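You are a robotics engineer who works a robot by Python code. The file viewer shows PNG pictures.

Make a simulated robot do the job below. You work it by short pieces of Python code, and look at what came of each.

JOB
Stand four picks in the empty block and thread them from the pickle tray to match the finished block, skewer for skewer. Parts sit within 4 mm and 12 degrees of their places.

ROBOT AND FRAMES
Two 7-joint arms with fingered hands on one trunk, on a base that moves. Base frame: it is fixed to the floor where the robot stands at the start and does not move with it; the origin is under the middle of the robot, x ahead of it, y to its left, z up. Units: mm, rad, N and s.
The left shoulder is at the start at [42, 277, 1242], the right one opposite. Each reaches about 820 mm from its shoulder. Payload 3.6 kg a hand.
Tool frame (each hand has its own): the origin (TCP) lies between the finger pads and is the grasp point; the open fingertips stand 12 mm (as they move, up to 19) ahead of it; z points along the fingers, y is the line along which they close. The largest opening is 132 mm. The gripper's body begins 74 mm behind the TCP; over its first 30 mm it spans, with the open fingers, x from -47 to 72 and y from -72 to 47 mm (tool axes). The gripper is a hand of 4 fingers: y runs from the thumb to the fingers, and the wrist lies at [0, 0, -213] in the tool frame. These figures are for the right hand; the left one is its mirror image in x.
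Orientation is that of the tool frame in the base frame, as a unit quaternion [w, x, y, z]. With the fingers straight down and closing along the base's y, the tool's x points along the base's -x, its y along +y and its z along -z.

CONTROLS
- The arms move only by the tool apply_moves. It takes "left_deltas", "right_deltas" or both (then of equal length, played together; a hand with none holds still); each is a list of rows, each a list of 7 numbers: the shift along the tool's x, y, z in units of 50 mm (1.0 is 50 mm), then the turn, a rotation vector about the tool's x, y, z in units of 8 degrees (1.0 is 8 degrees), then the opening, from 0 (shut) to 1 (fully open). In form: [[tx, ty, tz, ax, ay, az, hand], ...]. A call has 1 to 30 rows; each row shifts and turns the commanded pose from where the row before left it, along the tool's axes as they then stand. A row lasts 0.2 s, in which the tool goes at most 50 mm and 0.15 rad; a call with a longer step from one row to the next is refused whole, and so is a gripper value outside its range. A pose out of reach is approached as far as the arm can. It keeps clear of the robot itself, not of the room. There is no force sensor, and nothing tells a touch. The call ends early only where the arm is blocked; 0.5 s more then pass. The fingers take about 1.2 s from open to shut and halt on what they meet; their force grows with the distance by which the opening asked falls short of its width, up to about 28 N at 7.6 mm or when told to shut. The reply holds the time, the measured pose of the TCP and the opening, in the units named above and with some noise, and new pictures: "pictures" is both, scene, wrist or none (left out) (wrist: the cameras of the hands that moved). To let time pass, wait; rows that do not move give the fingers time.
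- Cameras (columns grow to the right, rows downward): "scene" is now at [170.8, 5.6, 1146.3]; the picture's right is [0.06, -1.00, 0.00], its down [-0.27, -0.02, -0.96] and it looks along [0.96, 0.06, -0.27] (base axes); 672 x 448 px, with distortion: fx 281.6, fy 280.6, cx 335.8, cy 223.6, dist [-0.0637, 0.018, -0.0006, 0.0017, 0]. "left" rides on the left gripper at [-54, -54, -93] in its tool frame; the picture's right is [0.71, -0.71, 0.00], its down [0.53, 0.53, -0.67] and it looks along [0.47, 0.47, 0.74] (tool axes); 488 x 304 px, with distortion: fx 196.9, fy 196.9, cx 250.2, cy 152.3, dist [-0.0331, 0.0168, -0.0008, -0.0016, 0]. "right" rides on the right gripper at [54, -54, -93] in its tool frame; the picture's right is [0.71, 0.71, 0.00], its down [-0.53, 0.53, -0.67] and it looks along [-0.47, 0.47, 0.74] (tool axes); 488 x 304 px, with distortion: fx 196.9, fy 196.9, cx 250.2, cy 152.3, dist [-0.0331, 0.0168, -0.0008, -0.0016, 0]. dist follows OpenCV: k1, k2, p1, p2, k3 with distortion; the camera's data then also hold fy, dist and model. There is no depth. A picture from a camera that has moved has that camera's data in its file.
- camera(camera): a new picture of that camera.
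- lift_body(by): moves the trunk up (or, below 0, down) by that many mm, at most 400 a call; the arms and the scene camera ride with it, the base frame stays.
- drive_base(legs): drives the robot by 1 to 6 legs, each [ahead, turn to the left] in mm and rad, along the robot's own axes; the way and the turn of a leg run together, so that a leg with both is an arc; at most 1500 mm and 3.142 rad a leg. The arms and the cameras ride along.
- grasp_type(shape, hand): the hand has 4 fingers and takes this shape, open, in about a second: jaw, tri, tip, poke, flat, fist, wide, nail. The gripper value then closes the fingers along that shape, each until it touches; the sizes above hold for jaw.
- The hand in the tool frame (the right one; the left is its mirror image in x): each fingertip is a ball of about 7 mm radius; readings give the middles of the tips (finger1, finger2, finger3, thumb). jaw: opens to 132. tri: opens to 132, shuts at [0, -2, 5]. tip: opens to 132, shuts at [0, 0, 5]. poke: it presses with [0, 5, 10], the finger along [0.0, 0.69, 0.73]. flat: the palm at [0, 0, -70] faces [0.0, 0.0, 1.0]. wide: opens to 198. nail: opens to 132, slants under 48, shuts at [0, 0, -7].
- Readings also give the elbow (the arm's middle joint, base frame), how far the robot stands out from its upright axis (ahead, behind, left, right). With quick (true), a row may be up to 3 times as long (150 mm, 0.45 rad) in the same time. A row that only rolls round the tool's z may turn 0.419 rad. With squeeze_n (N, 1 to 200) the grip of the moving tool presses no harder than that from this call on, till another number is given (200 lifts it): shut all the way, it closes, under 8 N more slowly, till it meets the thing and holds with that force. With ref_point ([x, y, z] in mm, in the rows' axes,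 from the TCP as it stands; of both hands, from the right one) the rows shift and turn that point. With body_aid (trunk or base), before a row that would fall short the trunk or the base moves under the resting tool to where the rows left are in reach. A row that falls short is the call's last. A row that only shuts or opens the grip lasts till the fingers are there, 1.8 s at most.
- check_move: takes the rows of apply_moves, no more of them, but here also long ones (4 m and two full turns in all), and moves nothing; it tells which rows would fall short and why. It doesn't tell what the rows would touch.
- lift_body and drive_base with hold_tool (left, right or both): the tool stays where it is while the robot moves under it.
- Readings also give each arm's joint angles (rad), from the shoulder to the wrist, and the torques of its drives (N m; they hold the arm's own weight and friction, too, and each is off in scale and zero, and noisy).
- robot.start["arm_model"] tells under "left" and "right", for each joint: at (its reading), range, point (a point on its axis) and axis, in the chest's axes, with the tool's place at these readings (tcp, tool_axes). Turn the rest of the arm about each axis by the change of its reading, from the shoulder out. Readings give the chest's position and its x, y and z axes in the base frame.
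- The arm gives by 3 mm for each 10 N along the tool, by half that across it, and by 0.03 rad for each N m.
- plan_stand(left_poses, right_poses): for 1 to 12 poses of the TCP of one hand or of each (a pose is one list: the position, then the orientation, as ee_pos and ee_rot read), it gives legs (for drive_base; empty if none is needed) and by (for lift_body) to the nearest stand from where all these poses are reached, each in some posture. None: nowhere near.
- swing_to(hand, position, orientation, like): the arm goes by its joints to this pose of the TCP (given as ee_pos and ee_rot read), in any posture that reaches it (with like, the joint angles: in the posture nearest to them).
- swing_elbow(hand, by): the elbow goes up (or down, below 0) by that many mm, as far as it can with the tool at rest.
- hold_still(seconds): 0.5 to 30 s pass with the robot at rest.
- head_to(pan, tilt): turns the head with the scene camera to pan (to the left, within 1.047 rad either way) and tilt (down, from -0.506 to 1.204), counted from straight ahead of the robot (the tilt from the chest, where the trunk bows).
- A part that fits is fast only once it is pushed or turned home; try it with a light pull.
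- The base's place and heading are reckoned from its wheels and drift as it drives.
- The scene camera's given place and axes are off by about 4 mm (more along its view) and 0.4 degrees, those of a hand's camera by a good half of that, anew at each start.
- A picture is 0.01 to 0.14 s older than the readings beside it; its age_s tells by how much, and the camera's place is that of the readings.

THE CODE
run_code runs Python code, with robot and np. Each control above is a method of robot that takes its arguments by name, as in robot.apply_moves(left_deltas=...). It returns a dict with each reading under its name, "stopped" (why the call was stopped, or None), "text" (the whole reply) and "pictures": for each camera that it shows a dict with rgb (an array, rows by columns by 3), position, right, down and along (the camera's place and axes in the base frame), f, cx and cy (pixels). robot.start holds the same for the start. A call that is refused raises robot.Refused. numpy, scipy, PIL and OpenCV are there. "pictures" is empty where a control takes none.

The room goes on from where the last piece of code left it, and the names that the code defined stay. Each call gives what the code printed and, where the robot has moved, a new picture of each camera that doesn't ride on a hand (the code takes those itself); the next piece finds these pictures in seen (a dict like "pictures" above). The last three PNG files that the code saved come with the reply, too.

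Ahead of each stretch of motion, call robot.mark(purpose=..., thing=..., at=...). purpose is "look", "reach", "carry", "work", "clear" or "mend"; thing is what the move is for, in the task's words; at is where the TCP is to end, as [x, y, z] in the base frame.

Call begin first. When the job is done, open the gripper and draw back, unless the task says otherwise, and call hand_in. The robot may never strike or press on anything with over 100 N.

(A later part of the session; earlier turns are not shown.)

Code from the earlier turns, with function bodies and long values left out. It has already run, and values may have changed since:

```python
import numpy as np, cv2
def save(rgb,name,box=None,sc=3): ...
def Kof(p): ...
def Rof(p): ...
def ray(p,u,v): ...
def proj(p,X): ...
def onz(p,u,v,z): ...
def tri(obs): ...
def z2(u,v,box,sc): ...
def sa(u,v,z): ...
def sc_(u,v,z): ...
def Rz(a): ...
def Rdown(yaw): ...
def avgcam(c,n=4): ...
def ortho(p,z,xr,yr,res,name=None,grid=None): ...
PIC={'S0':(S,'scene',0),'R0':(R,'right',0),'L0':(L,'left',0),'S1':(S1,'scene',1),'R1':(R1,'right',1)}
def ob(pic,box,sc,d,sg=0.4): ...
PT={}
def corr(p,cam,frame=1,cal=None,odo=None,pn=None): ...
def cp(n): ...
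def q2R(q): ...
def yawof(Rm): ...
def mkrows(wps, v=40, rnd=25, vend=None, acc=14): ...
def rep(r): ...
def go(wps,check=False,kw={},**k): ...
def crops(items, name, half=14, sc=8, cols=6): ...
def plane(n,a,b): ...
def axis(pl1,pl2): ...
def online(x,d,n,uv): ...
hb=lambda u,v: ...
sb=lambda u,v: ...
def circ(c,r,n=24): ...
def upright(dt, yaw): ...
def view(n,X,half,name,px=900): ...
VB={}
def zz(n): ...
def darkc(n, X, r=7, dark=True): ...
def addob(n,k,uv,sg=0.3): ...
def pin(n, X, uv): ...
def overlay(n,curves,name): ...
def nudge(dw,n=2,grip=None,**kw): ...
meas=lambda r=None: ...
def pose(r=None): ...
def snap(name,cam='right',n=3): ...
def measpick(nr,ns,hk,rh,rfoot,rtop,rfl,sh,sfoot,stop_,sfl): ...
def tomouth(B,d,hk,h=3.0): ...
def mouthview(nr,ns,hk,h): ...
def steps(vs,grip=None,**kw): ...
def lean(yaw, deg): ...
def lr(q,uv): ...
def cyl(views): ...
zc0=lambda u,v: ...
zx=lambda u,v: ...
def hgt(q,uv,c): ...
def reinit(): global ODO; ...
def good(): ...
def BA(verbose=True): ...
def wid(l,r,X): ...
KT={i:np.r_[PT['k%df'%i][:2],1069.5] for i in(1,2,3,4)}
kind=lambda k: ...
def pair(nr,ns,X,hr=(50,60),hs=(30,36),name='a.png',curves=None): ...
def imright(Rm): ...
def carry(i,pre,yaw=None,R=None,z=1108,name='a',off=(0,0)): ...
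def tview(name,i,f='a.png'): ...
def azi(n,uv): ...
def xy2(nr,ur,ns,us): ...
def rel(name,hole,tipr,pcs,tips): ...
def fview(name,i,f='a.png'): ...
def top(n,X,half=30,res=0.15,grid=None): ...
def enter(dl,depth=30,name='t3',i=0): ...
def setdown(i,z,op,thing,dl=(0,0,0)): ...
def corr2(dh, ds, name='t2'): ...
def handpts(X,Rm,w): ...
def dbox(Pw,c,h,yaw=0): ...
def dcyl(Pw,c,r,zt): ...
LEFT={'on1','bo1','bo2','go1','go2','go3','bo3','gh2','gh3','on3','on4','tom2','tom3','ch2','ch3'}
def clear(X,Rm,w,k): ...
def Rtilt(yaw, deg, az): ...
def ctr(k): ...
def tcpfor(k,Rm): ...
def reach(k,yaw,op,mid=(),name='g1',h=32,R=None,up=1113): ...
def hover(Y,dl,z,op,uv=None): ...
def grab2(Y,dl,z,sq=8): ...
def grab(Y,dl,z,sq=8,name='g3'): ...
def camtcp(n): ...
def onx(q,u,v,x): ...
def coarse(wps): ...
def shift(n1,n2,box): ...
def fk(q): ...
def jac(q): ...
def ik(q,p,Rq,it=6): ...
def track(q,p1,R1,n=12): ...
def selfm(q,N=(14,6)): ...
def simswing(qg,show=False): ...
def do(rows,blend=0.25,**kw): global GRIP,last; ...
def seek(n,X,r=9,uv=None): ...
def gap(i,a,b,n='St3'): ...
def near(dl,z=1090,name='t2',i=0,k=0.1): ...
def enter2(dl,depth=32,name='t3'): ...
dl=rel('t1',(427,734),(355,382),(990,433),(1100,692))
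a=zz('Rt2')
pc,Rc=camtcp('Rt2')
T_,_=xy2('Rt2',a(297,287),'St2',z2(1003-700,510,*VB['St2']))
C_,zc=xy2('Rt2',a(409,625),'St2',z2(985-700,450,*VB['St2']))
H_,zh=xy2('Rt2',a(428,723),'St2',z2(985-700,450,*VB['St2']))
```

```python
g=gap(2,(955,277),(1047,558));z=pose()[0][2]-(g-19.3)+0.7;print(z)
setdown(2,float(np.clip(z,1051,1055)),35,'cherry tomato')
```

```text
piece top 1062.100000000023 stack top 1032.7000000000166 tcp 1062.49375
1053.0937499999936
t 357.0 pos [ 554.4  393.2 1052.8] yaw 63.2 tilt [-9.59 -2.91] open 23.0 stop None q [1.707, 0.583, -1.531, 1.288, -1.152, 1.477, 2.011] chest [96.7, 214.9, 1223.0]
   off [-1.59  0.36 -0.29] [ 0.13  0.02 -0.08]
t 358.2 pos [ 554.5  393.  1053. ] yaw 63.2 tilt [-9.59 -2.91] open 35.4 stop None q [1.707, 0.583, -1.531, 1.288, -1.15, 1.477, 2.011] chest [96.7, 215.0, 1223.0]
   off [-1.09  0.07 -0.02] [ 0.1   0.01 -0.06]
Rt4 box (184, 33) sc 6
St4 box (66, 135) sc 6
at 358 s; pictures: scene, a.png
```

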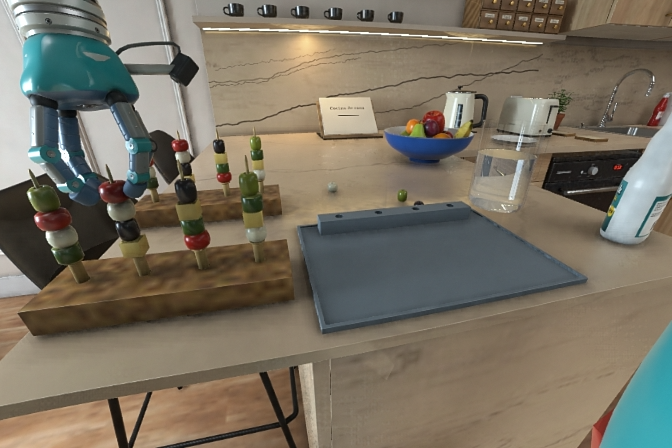

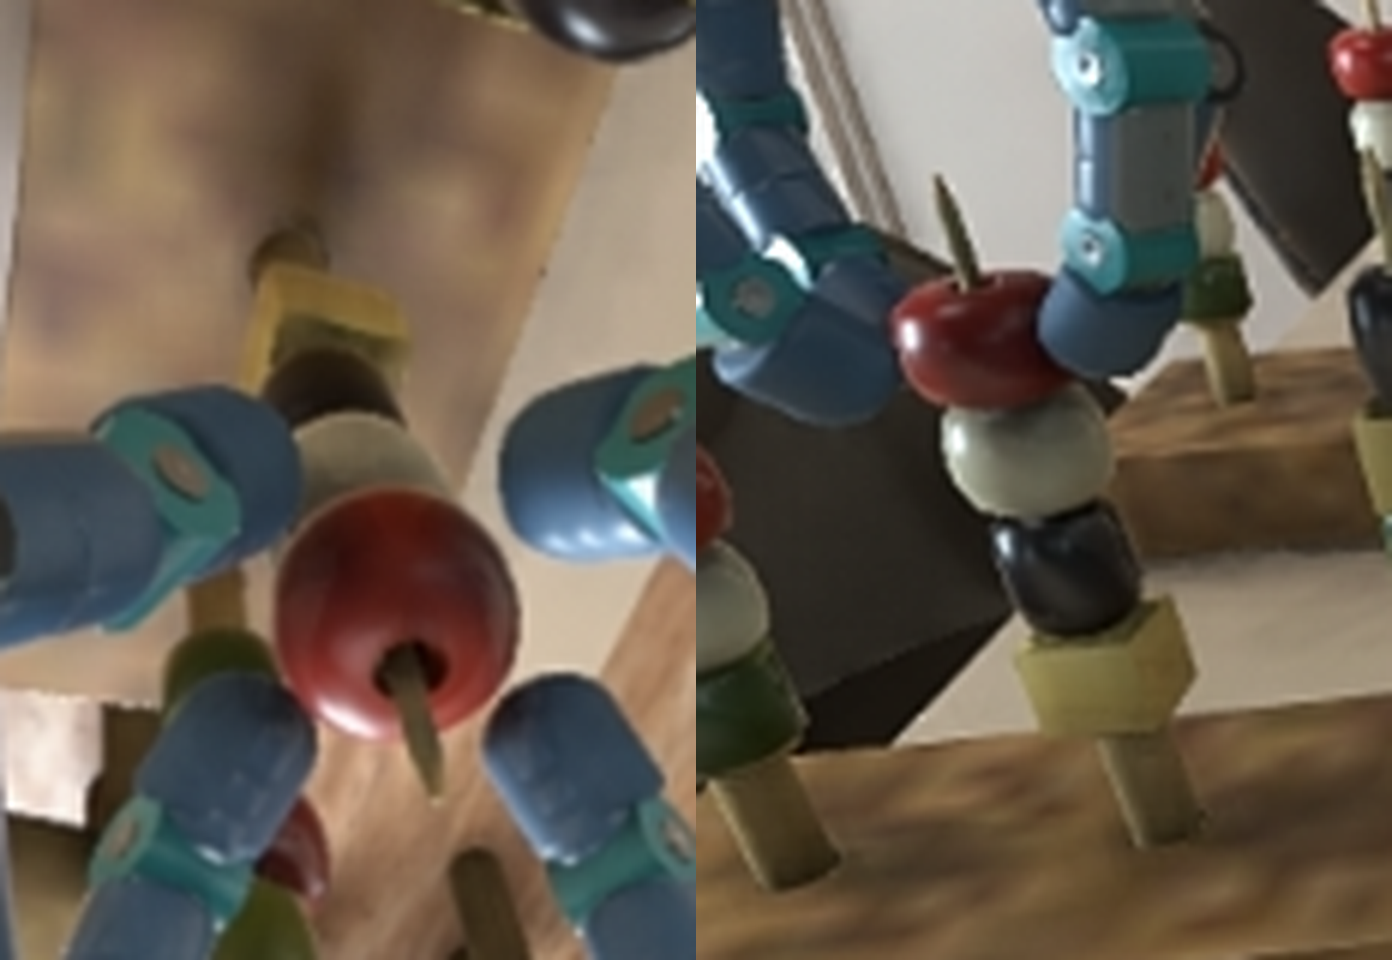

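```python
p0,_=pose();robot.mark(purpose='clear',thing='cherry tomato',at=[560.,130.,1175.])
wp=[((p0[0],p0[1],1090),None,None,16),((p0[0],p0[1],1130),None,None,22),((556,290,1170),55,100,38),((560,130,1175),40,132,38)]
rows=mkrows(wp,rnd=24);c=robot.check_move(right_deltas=rows);print(c['text'][:150])
if 'every row is in reach' in c['text']:
    do(rows);snap('Rend','right',5);snap('Send','scene',8)
    save(PIC['Send'][0]['rgb'],'a.png',(10,115,310,345),5)
    save(PIC['Rend'][0]['rgb'],'b.png',(0,0,488,304),3)
```

```text
every row is in reach
right fingertips at the last pose, as now bent (base frame): [[543.0, 116.0, 1170.0], [545.0, 149.0, 1170.0], [578.0, 145.0, 117
t 361.3 pos [ 560.2  131.4 1176. ] yaw 40.1 tilt [ 0.25 -0.03] open 127.7 stop None q [1.887, 1.52, -1.487, 2.112, -1.11, 1.588, 2.377] chest [96.4, 214.7, 1223.4]
   off [0.2 1.4 1. ] [-0.03 -0.25  0.13]
at 361 s; pictures: scene, a.png, b.png
```

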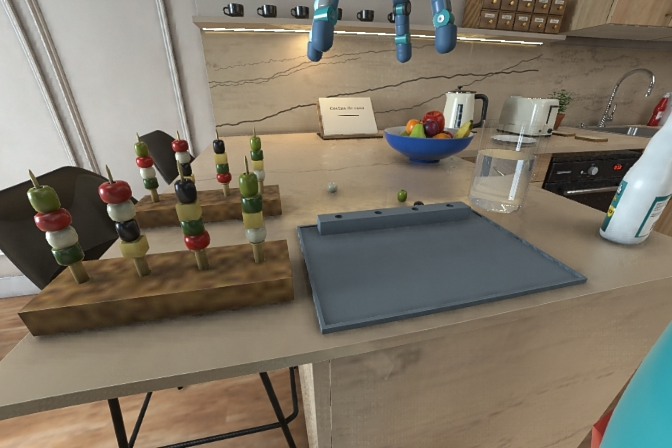

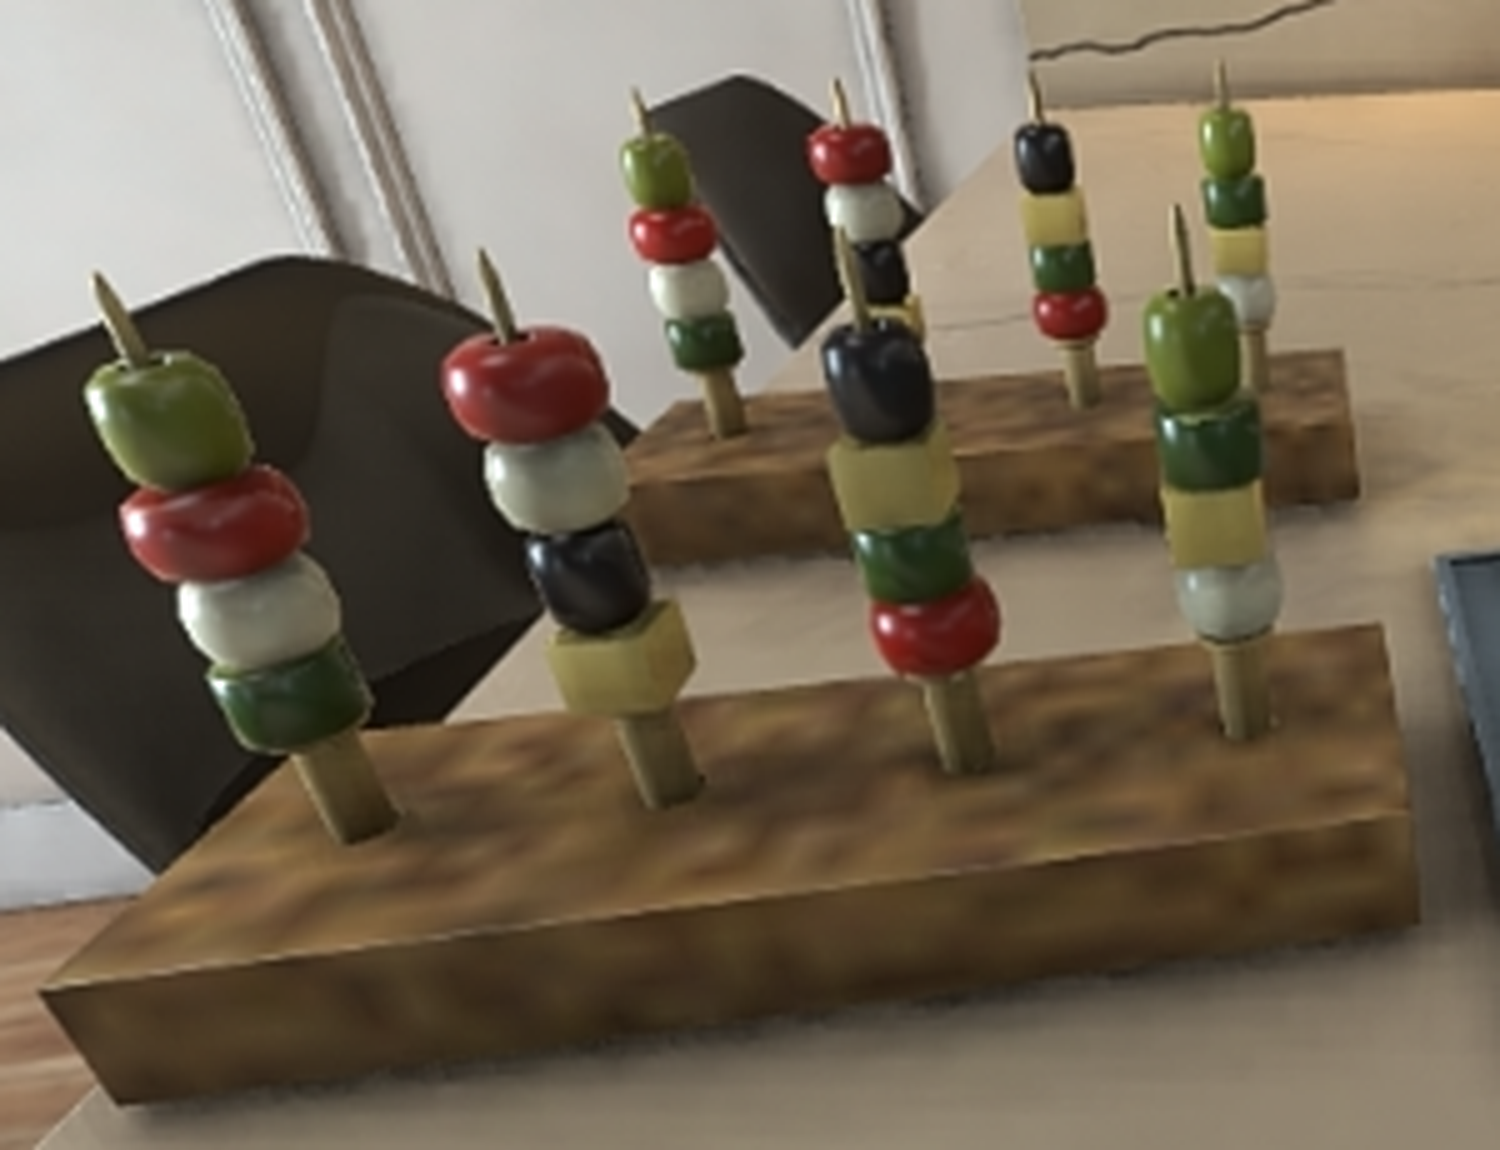

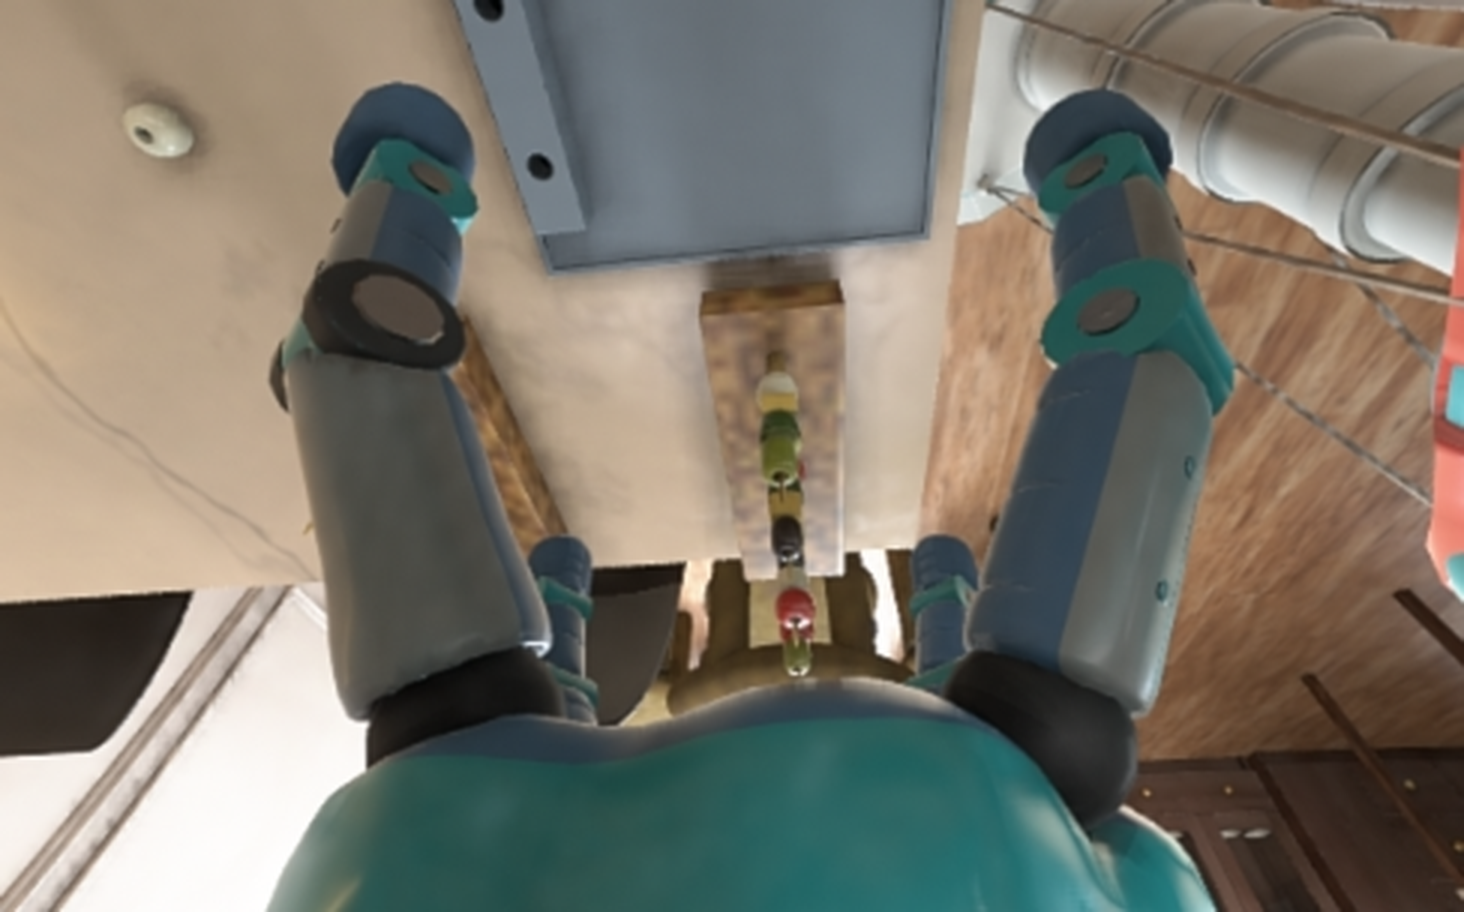

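```python
q=cp('Send');b=lambda u,v:z2(u,v,(10,115),5)
mine={1:((97,272),(140,365)),2:((481,250),(508,340)),3:((841,228),(863,325)),4:((1176,205),(1187,295))}
fin={1:((635,90),(648,138)),2:((837,79),(846,127)),3:((1034,72),(1040,126)),4:((1220,62),(1224,111))}
for i in mine:
    m=[onx(q,*b(*p),KT[i][0]) for p in mine[i]];f=[onx(q,*b(*p),807.5) for p in fin[i]]
    print(i,'mine tip %.1f top %.1f y %.1f'%(m[0][2],m[1][2],m[0][1]),'| finished tip %.1f top %.1f y %.1f'%(f[0][2],f[1][2],f[0][1]))
for k in LEFT:
    print(k,PT[k].round(0),'expected px',proj(q,PT[k]).round(0))
view('Send',np.array([790,20,925.]),(65,30),'a.png',1300);overlay('Send',[circ(PT[k],5) for k in LEFT],'a.png')
view('Rend',np.array([556,300,1010.]),(18,30),'b.png',960)
```

```text
1 mine tip 1069.7 top 1051.5 y 461.1 | finished tip 1068.2 top 1051.8 y 467.3
2 mine tip 1069.1 top 1051.0 y 395.3 | finished tip 1068.5 top 1051.8 y 400.2
3 mine tip 1068.6 top 1048.5 y 329.1 | finished tip 1067.6 top 1048.5 y 333.0
4 mine tip 1068.9 top 1049.8 y 263.5 | finished tip 1068.2 top 1050.7 y 267.4
go3 [788. -29. 930.] expected px [403. 190.]
bo3 [717. -31. 931.] expected px [419. 201.]
on3 [881. 108. 926.] expected px [332. 183.]
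Send box (316, 164) sc 10
Rend box (242, 126) sc 16
at 361 s; pictures: a.png, b.png
```

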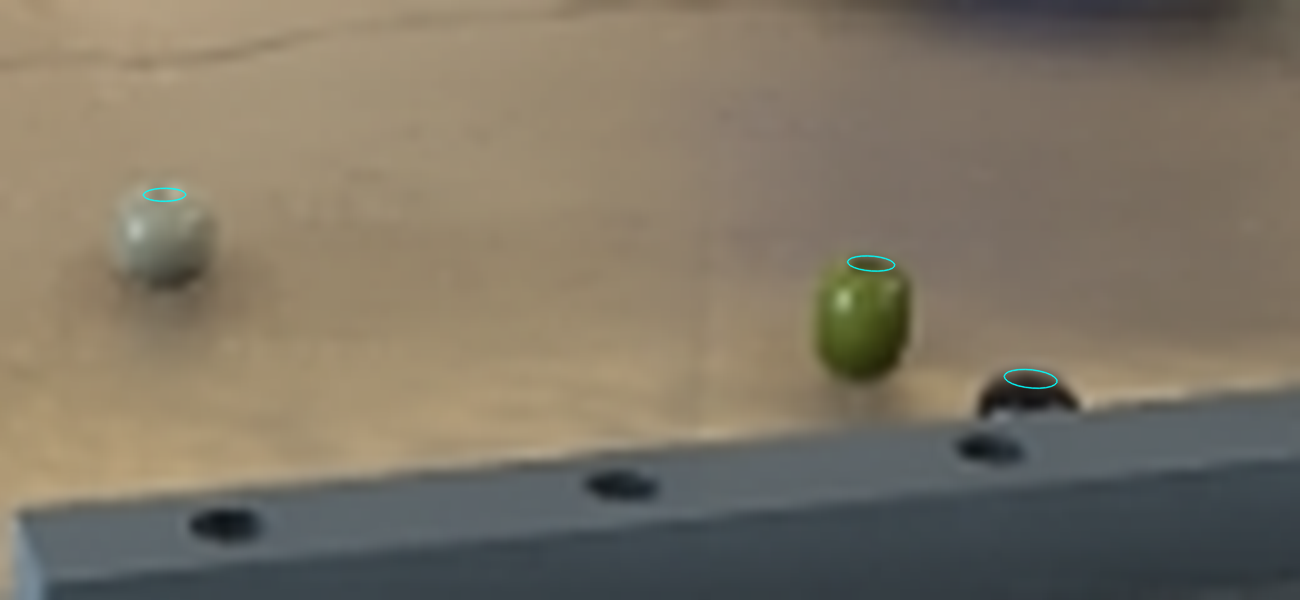

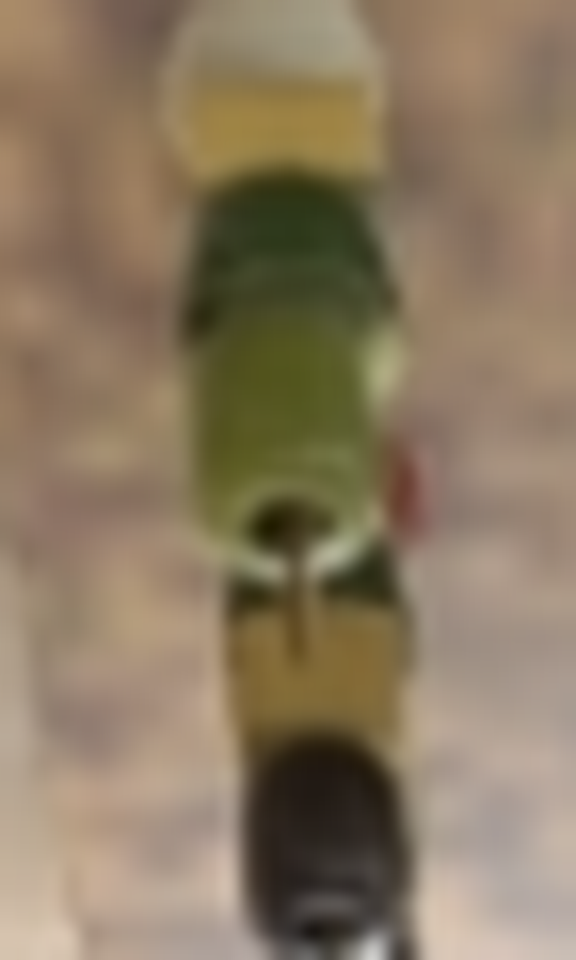

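Request:
hand_in()

```text
Handed in.
```

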